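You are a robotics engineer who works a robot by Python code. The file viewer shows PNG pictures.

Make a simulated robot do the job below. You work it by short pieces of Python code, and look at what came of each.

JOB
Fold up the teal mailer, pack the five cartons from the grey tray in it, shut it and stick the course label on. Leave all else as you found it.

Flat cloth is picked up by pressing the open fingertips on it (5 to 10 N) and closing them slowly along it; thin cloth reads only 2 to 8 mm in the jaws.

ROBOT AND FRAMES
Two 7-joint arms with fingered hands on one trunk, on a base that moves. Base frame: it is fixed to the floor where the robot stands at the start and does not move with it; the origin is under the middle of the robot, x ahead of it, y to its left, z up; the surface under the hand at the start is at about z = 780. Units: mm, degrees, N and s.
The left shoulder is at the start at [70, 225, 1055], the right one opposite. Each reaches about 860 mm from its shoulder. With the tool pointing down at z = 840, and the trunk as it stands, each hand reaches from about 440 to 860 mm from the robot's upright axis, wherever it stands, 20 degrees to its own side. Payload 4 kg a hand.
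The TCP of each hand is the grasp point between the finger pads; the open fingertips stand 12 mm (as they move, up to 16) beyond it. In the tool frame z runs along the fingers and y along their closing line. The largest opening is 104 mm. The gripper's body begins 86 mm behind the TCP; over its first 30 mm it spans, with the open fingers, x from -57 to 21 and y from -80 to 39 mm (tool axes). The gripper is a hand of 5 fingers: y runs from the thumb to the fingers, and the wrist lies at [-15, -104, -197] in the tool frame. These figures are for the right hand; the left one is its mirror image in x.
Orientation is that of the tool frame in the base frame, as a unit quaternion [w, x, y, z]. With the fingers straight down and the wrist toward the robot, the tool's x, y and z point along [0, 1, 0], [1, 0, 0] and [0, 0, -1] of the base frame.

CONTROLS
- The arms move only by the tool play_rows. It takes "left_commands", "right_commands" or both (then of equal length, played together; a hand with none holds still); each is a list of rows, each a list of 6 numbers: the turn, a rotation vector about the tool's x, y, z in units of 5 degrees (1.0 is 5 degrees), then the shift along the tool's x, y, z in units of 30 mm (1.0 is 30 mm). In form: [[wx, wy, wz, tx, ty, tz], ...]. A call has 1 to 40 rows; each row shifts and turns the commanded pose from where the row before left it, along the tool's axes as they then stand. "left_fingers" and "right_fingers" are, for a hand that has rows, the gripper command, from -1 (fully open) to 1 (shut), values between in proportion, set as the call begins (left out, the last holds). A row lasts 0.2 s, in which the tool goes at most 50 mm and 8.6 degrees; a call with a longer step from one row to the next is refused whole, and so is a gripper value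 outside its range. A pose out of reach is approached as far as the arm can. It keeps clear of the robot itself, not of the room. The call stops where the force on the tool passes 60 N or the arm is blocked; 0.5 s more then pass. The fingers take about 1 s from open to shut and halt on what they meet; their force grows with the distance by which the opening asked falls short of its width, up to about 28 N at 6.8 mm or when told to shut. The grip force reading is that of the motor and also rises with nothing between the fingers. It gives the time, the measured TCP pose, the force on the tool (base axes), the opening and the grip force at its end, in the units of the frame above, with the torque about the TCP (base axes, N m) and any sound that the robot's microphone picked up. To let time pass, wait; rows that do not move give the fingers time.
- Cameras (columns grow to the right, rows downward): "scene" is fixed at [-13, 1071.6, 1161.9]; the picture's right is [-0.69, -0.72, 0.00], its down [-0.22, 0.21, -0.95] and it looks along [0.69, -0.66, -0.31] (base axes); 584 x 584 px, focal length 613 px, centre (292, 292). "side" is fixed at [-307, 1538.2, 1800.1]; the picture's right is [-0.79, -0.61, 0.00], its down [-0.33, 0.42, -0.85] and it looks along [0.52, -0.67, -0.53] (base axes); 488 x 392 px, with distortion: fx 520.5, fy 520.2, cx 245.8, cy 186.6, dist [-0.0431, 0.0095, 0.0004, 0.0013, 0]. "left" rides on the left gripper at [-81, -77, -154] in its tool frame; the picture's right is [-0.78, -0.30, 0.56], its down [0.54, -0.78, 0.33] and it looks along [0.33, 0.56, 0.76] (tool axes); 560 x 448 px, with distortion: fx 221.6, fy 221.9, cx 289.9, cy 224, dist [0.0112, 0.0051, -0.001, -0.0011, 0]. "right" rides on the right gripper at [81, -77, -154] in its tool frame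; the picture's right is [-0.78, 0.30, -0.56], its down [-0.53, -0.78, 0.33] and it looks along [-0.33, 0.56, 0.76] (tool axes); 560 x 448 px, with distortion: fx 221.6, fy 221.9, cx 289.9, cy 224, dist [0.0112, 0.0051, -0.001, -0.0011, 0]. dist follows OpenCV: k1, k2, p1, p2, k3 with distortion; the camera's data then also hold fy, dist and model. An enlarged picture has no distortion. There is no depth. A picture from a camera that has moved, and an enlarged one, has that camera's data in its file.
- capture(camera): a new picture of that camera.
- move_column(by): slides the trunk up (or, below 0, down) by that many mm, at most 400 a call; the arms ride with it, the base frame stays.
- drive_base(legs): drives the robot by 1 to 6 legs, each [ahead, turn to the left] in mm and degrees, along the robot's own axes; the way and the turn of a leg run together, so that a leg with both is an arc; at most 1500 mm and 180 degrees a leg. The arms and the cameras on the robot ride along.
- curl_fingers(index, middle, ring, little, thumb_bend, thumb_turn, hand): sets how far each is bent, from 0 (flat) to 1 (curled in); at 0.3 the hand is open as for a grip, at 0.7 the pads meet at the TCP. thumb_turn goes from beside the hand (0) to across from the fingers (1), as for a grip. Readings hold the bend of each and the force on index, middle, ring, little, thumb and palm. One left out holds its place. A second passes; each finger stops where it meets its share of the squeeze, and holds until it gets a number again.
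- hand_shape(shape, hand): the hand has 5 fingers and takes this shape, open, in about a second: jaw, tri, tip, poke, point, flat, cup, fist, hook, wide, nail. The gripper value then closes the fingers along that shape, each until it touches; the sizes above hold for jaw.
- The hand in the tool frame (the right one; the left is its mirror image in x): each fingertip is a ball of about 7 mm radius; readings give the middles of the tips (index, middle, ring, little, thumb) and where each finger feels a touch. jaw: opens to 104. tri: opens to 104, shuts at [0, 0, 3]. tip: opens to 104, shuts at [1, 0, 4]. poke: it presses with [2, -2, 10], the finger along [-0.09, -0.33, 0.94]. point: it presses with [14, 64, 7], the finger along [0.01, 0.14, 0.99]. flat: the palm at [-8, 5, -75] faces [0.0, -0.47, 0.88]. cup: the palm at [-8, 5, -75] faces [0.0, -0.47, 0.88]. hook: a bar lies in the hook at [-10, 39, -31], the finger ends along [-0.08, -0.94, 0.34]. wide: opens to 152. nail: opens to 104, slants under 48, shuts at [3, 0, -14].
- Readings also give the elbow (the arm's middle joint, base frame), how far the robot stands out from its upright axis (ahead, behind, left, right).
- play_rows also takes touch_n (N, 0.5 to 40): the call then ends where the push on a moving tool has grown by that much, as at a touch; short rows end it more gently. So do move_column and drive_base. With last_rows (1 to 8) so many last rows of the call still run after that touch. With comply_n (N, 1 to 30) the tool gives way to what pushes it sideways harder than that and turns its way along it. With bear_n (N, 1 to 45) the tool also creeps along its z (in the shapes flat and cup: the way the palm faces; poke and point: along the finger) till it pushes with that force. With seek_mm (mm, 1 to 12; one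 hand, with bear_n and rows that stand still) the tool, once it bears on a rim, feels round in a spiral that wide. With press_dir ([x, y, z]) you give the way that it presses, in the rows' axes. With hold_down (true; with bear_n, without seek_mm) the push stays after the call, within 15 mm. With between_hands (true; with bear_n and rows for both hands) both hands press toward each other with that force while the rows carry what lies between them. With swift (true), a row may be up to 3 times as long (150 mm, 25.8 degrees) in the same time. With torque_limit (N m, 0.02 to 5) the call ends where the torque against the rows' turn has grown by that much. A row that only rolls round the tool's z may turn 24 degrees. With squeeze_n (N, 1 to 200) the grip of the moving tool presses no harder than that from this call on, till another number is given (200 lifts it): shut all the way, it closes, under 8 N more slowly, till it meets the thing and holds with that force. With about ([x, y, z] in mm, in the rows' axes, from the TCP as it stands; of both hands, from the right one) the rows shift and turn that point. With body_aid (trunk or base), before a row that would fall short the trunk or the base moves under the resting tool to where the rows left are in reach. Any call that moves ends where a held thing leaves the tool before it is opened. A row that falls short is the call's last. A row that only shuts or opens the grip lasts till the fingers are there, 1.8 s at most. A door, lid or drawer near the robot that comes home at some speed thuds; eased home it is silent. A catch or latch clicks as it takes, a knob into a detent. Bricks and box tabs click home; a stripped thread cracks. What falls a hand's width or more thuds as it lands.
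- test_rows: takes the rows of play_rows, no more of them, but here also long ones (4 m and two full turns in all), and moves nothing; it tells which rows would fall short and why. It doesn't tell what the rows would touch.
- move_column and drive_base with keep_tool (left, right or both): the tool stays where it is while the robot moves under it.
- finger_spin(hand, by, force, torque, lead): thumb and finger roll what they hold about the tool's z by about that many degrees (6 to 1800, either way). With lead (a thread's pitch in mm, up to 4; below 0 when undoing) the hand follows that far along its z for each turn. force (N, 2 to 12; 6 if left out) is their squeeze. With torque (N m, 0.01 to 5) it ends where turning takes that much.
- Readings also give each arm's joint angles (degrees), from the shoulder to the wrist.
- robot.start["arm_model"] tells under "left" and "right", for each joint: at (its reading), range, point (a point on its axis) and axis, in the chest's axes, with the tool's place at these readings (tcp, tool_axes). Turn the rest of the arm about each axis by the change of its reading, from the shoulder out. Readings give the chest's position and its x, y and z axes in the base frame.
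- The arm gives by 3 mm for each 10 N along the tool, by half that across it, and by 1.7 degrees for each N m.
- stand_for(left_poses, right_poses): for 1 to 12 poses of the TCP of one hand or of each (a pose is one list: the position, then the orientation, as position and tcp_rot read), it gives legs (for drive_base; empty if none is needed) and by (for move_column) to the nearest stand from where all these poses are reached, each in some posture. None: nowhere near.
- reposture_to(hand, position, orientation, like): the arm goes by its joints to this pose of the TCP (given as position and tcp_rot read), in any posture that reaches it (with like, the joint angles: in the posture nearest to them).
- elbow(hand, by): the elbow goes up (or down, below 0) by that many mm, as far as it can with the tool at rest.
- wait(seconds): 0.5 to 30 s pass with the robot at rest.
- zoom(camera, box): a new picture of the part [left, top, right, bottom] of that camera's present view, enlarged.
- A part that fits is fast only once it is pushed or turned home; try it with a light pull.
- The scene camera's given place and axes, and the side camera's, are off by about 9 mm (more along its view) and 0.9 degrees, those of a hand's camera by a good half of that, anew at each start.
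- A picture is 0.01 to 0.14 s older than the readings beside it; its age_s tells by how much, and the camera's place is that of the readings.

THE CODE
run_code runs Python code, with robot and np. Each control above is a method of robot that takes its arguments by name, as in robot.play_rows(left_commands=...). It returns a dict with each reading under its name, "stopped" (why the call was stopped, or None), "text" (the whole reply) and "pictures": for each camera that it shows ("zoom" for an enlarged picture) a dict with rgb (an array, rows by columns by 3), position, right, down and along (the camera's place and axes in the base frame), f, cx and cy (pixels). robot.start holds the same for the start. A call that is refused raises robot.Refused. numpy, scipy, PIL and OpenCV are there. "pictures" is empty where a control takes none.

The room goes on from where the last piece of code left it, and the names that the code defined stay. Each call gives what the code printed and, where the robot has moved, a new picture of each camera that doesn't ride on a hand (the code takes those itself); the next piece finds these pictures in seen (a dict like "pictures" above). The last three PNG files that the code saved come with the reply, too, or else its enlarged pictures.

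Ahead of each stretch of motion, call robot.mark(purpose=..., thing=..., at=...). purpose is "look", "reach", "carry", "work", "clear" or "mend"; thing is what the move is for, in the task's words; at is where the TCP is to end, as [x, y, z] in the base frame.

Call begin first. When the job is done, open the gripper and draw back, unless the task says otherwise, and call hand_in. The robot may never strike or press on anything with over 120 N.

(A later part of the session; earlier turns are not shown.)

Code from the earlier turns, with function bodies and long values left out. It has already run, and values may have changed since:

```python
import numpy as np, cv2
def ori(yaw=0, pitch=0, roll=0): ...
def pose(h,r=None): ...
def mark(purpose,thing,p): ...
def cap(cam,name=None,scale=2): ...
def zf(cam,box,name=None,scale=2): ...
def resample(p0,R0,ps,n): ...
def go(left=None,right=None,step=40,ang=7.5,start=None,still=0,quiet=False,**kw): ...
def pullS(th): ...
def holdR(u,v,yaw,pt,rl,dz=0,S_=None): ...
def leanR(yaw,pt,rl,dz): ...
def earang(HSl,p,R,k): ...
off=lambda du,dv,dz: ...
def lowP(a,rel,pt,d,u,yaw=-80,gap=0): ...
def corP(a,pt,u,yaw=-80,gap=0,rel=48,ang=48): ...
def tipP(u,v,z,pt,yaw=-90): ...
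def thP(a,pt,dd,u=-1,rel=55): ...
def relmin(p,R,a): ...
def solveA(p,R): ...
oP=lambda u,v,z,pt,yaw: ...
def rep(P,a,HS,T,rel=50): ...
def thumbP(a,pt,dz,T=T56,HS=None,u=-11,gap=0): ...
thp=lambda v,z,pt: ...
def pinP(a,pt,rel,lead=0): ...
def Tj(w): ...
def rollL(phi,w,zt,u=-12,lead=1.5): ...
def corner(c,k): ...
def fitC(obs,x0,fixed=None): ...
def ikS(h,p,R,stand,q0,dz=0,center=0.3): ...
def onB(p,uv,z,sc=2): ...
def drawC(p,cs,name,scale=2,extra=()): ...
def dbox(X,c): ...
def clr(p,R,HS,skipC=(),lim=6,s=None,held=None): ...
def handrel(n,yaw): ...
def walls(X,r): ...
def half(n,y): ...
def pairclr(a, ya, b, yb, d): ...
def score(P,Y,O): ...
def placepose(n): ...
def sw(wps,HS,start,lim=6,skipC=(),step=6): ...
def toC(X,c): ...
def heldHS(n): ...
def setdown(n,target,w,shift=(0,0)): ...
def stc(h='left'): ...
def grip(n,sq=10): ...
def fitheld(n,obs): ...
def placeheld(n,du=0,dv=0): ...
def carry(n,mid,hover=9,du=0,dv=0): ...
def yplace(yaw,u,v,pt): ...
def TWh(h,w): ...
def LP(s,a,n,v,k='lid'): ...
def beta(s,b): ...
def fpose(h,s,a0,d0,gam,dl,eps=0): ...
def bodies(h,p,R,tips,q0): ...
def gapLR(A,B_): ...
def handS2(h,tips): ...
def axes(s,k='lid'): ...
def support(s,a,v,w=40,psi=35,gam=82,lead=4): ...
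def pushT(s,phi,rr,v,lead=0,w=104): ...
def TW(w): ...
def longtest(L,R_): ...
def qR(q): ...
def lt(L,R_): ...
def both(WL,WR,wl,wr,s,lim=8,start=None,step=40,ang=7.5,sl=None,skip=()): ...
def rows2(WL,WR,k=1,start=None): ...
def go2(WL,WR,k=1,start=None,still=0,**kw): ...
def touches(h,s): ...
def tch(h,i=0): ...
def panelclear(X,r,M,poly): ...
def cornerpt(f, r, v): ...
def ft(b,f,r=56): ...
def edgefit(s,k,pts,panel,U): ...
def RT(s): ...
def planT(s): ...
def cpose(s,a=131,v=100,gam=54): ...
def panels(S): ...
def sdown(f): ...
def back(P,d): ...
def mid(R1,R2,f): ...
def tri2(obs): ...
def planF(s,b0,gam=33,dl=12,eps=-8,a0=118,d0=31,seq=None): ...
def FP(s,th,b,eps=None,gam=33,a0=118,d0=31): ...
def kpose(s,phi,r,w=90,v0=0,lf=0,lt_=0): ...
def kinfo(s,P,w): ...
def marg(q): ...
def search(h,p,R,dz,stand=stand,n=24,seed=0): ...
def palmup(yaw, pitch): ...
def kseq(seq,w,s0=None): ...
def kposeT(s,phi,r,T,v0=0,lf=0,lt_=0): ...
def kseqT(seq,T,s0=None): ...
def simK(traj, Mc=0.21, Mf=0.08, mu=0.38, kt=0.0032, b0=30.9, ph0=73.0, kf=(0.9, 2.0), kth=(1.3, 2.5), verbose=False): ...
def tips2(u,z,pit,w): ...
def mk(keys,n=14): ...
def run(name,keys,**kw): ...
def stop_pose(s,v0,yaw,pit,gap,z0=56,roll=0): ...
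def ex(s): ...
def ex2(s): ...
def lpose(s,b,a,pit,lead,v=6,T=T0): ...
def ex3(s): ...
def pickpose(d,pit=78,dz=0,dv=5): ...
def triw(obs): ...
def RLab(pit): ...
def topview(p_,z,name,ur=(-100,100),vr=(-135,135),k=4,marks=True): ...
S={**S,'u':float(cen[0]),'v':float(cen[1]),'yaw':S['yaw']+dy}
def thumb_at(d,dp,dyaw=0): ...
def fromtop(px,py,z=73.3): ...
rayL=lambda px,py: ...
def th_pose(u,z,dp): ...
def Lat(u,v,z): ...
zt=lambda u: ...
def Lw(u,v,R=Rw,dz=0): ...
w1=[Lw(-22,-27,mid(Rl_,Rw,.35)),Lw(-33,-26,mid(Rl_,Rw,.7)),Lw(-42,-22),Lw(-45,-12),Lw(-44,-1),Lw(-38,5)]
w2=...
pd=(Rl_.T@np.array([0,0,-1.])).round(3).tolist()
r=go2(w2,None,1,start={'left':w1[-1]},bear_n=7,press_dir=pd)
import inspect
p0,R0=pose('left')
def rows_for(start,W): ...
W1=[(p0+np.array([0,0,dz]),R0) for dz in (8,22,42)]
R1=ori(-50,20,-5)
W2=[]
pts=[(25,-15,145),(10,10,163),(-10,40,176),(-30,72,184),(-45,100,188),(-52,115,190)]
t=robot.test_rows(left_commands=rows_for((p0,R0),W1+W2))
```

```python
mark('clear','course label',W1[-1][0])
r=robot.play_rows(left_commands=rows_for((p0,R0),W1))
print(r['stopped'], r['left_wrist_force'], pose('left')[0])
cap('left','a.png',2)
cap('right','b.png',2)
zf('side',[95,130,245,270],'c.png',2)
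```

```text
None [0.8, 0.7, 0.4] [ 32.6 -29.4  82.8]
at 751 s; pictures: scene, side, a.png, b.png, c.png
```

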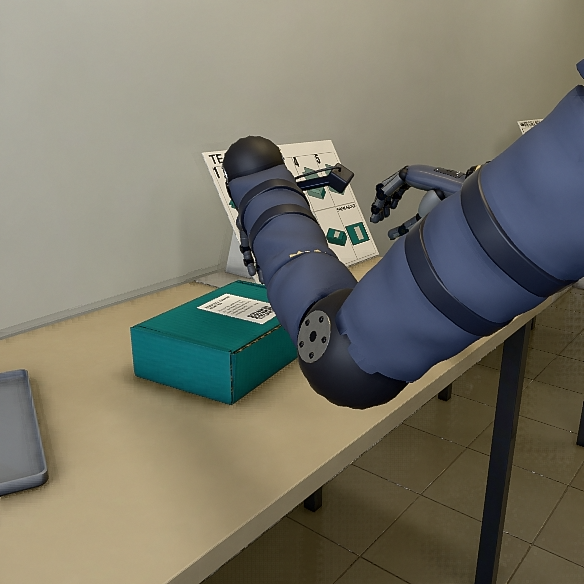

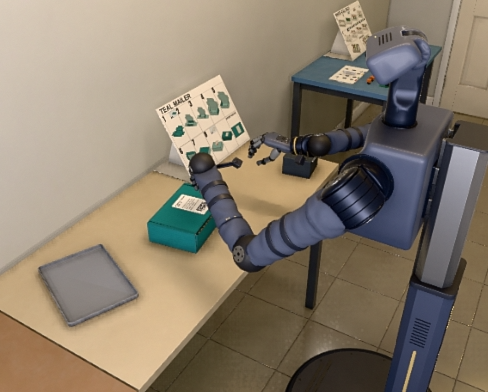

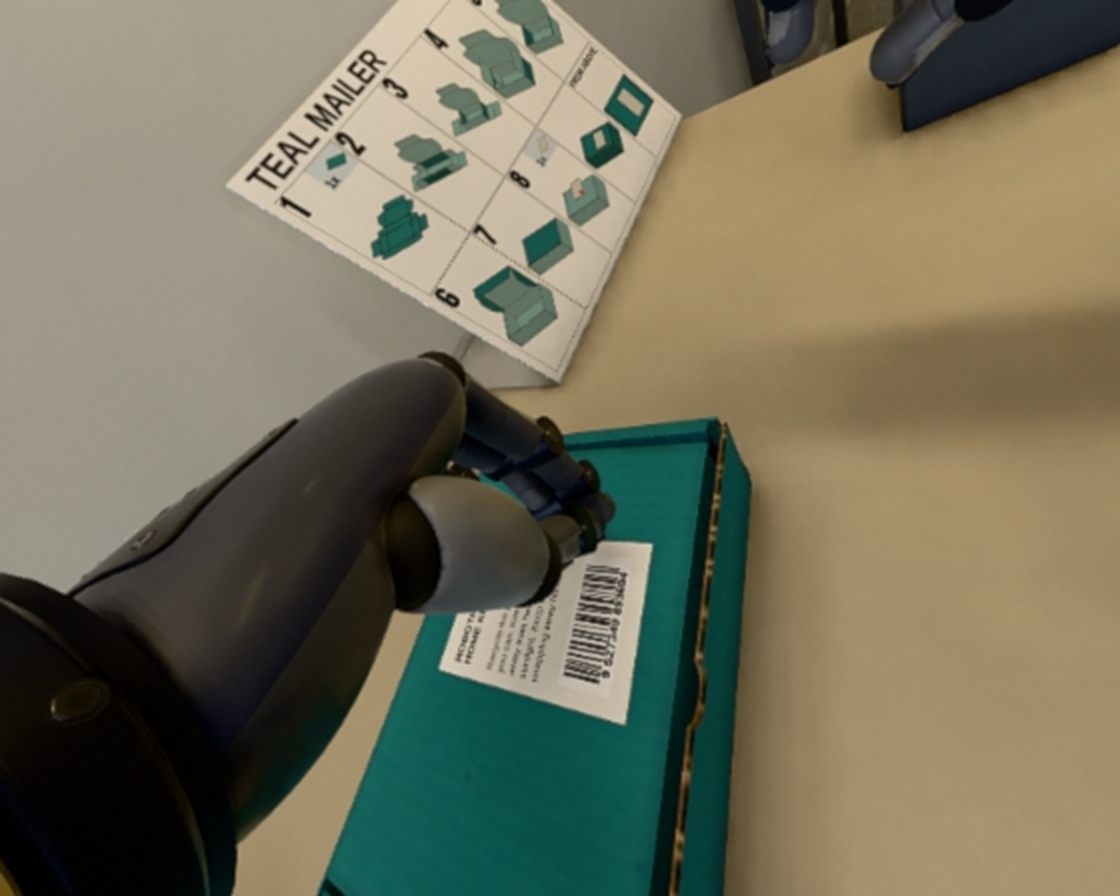

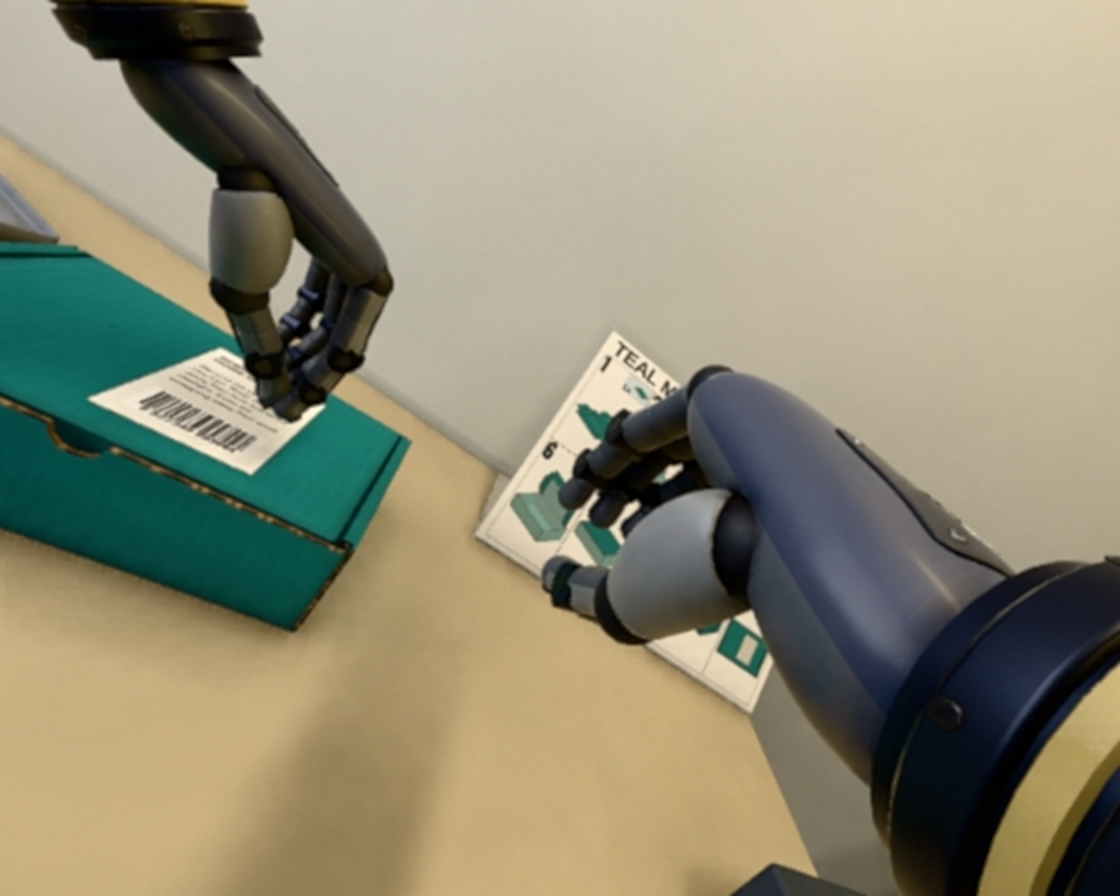

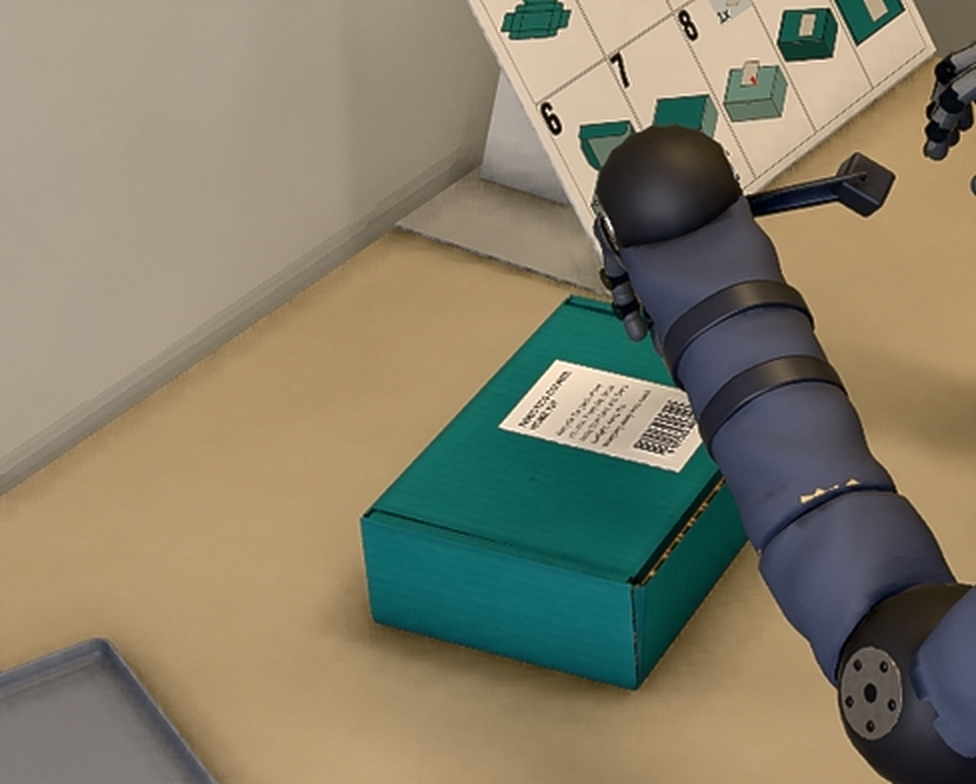

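```python
pr,Rr_=pose('right')
WR=[(pr+np.array([-20,0,20])*(i+1)/len(W2),Rr_) for i in range(len(W2))]
L=rows_for(W1[-1],W2); Rw=rows_for((pr,Rr_),WR)
t=robot.test_rows(left_commands=L,right_commands=Rw); print(t['text'])
if t['text'].startswith('every row is in reach'):
    mark('clear','teal mailer',W2[-1][0])
    r=robot.play_rows(left_commands=L,right_commands=Rw,left_fingers=-1,right_fingers=-1)
    print(r['text'])
    cap('left','a.png',2)
    zf('scene',[115,255,335,410],'b.png',1.5)
    zf('side',[95,130,245,270],'c.png',2)
```

```text
every row is in reach
left fingertips at the last pose, as now bent (base frame): [[531.0, 613.0, 966.0], [538.0, 628.0, 963.0], [551.0, 641.0, 965.0], [561.0, 654.0, 975.0], [531.0, 621.0, 966.0]]
right fingertips at the last pose, as now bent (base frame): [[568.0, 331.0, 992.0], [573.0, 314.0, 992.0], [575.0, 297.0, 995.0], [574.0, 281.0, 1006.0], [543.0, 318.0, 970.0]]
time: 752.3
left_position: [529.5, 624.6, 965.7]
left_tcp_rot: [0.174, 0.904, 0.39, 0.025]
left_wrist_force: [-0.3, 0.5, -0.5]
left_torque: [0.01, -0.03, -0.02]
left_gripper_width: 96.9
left_grasp_force: 0.1
left_shape: jaw
left_bend: [0.33, 0.3, 0.3, 0.3, 0.34, 0.97]
left_finger forces: [0.0, 0.1, 0.0, 0.0, 0.0, 0.1]
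left_fingertips: [[-5.4, 53.9, 3.8], [11.1, 59.5, 3.6], [26.9, 60.0, 0.1], [43.1, 56.8, -18.9], [1.1, -59.3, 2.7]]
left_joint angles: [25.7, 23.9, -14.2, 112.0, -120.2, 75.9, 163.5]
left_elbow: [188.6, 834.8, 938.2]
right_position: [554.5, 320.3, 982.2]
right_tcp_rot: [0.207, 0.571, 0.747, 0.27]
right_wrist_force: [0.1, -1.2, 0.0]
right_torque: [-0.01, -0.01, 0.04]
right_gripper_width: 101.2
right_grasp_force: 0.0
right_shape: jaw
right_bend: [0.32, 0.3, 0.3, 0.31, 0.33, 0.97]
right_finger forces: [0.1, 0.0, 0.1, 0.0, 0.1, 0.1]
right_fingertips: [[5.7, 57.9, 2.3], [-10.9, 59.5, 3.5], [-28.0, 59.1, -0.2], [-42.6, 55.4, -19.1], [-0.4, -59.7, 1.5]]
right_joint angles: [39.0, 66.2, -65.7, 136.1, 163.9, 58.9, -95.0]
right_elbow: [253.9, -40.0, 1092.3]
left joints allow a turn about the tool's z of: [360.0, -30.0]
right joints allow a turn about the tool's z of: [100.0, -60.0]
trunk travel left (down, up): [-699.0, 241.0]
robot x, y, heading: [21.0, 454.2, 7.8]
stands out: [606.0, 270.0, 425.0, 589.0]
chest position: [18.4, 452.2, 1202.4]
chest axes: [[0.9909, 0.1345, -0.0001], [-0.1345, 0.9909, 0.0], [0.0001, 0.0, 1.0]]
at 755 s; pictures: scene, side, a.png, b.png, c.png
```

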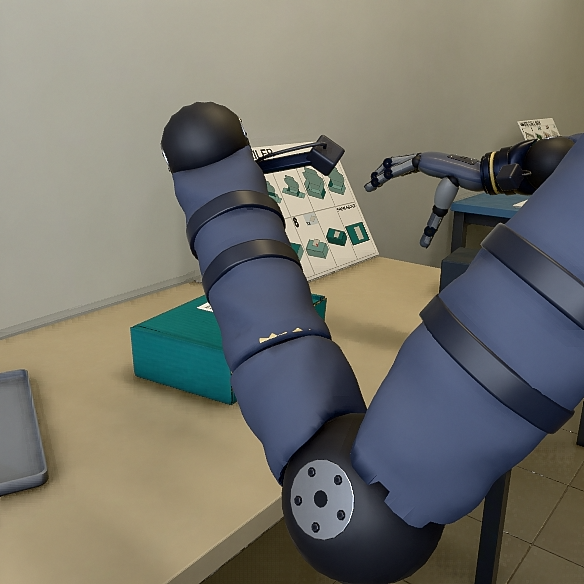

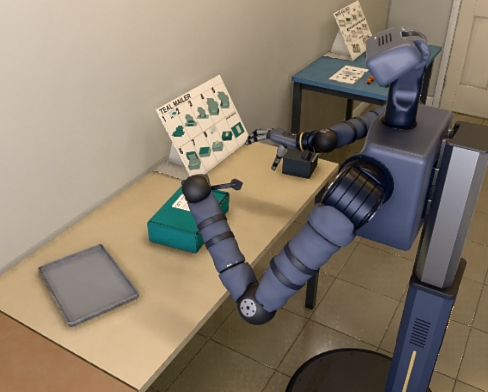

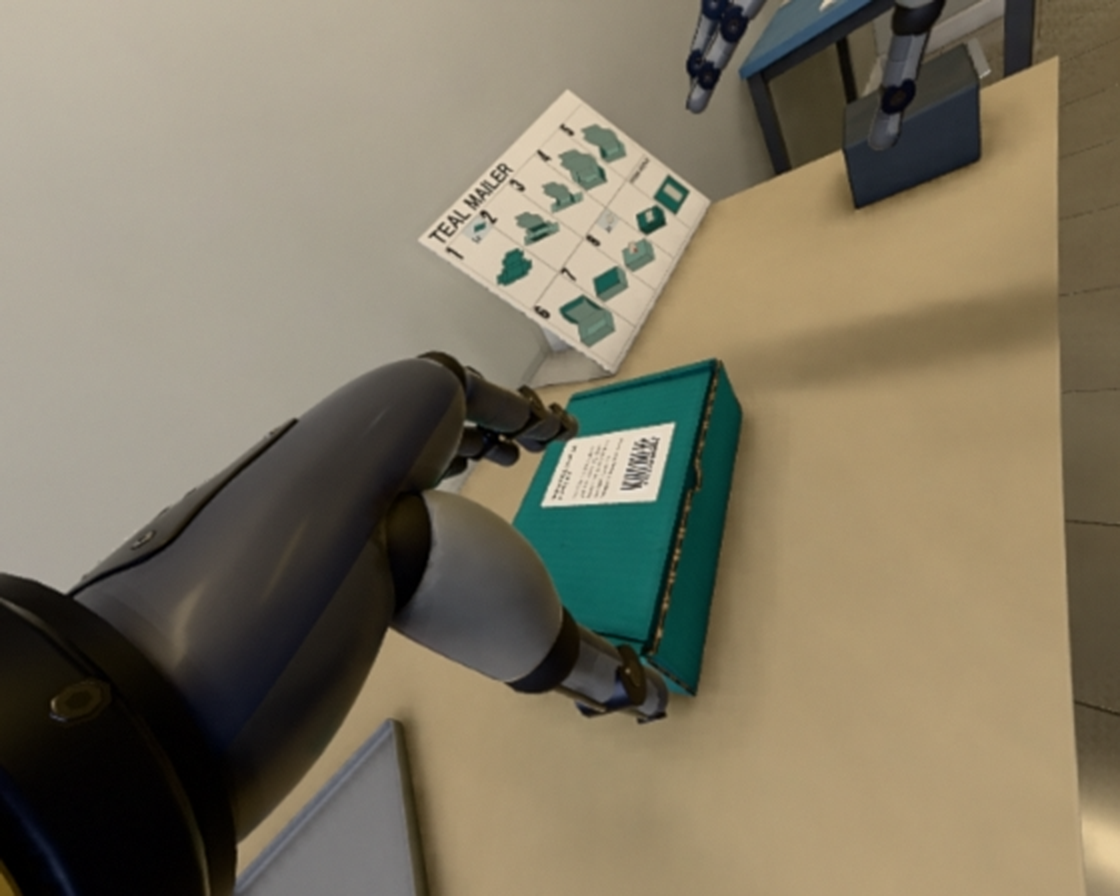

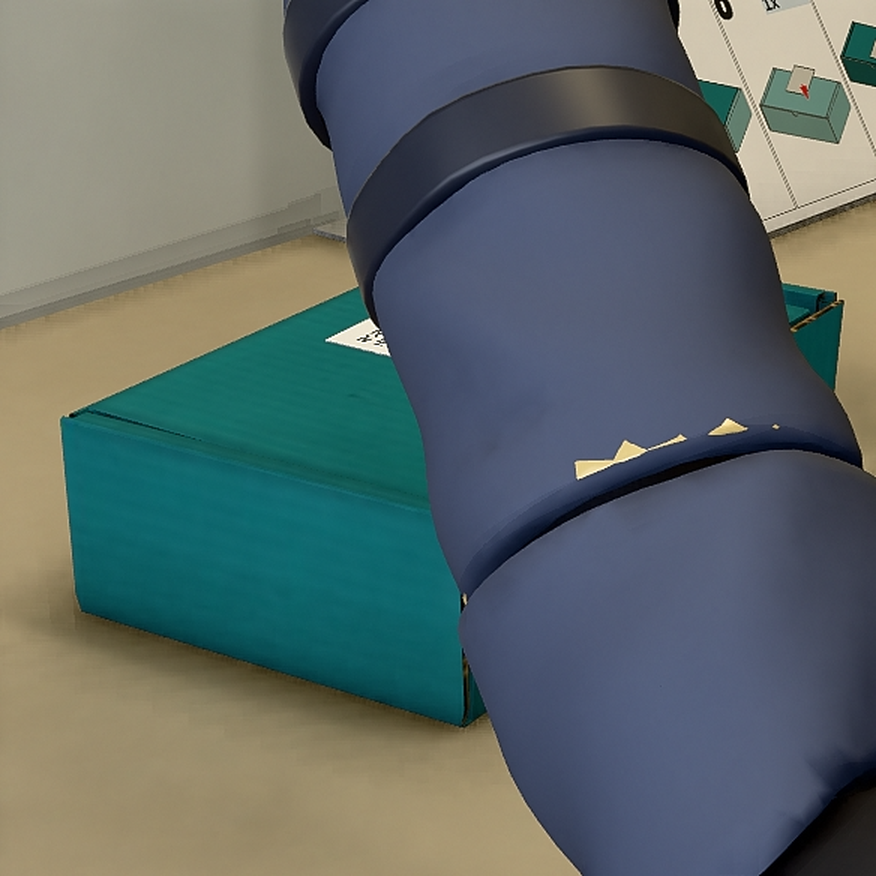

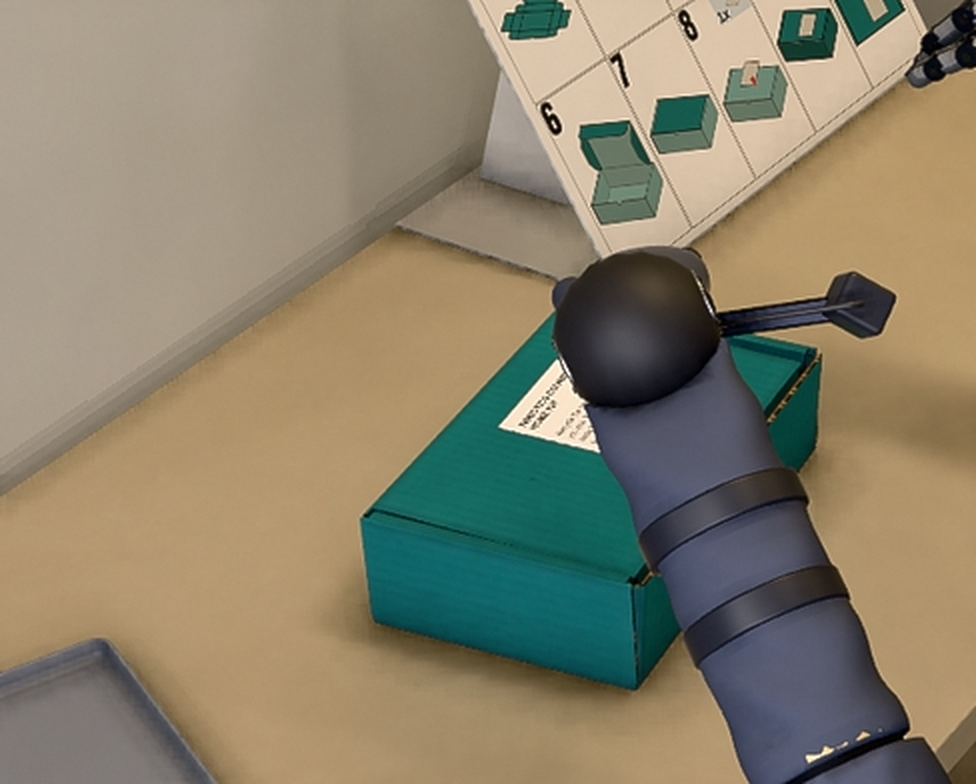

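```python
from PIL import Image
a=robot.start['pictures']['side']['rgb']; b=robot.capture(camera='side')['pictures']['side']['rgb']
im=Image.fromarray(np.hstack([a,b]).astype('uint8')); im.resize((im.width*2,im.height*2),Image.LANCZOS).save('a.png')
zf('left',[240,165,400,360],'b.png',2)
cap('right','c.png',2)
```

```text
at 760 s; pictures: a.png, b.png, c.png
```

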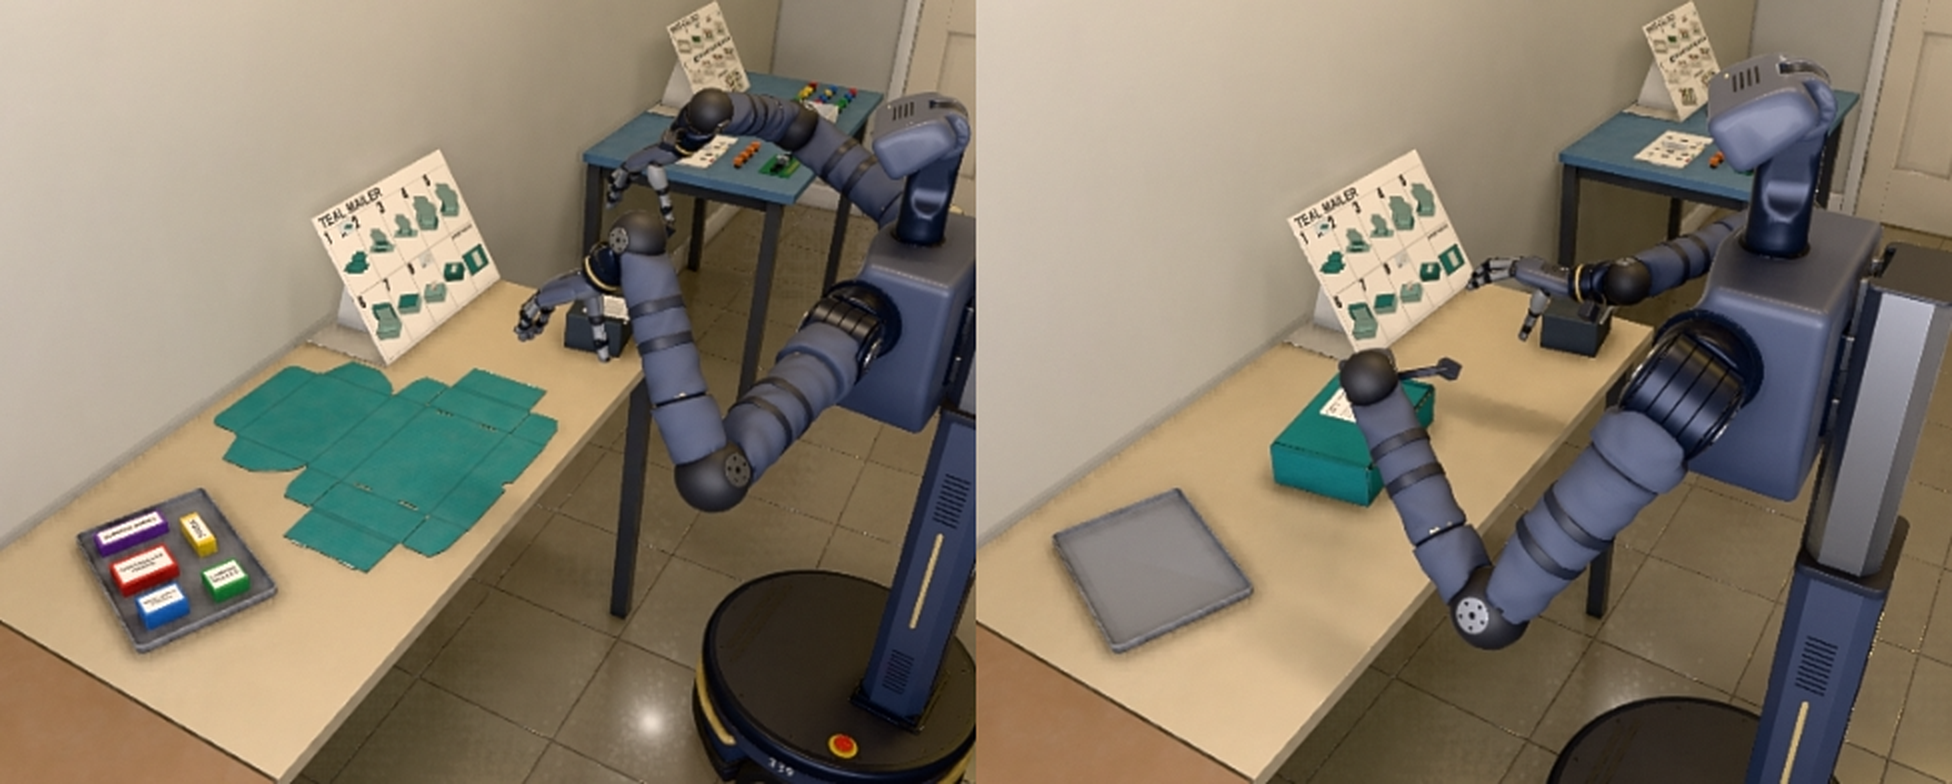

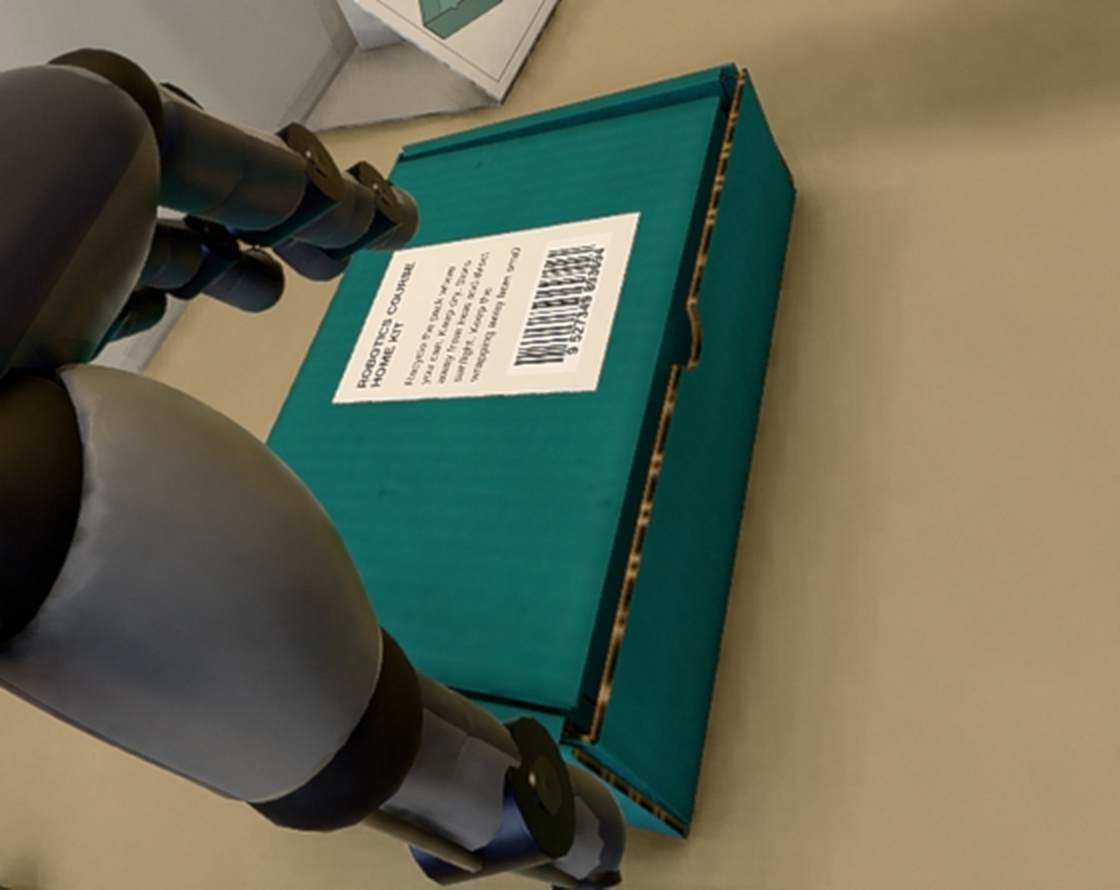

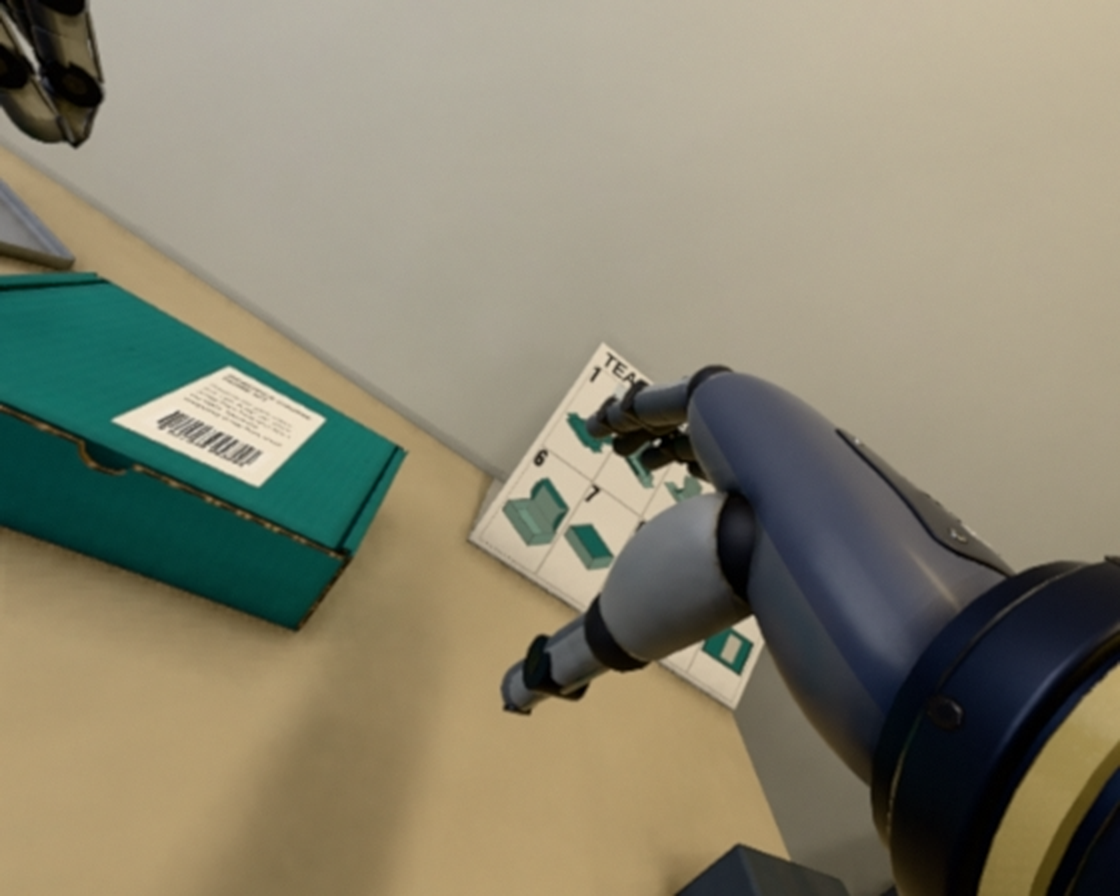

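Request:
hand_in()

```text
Handed in.
```

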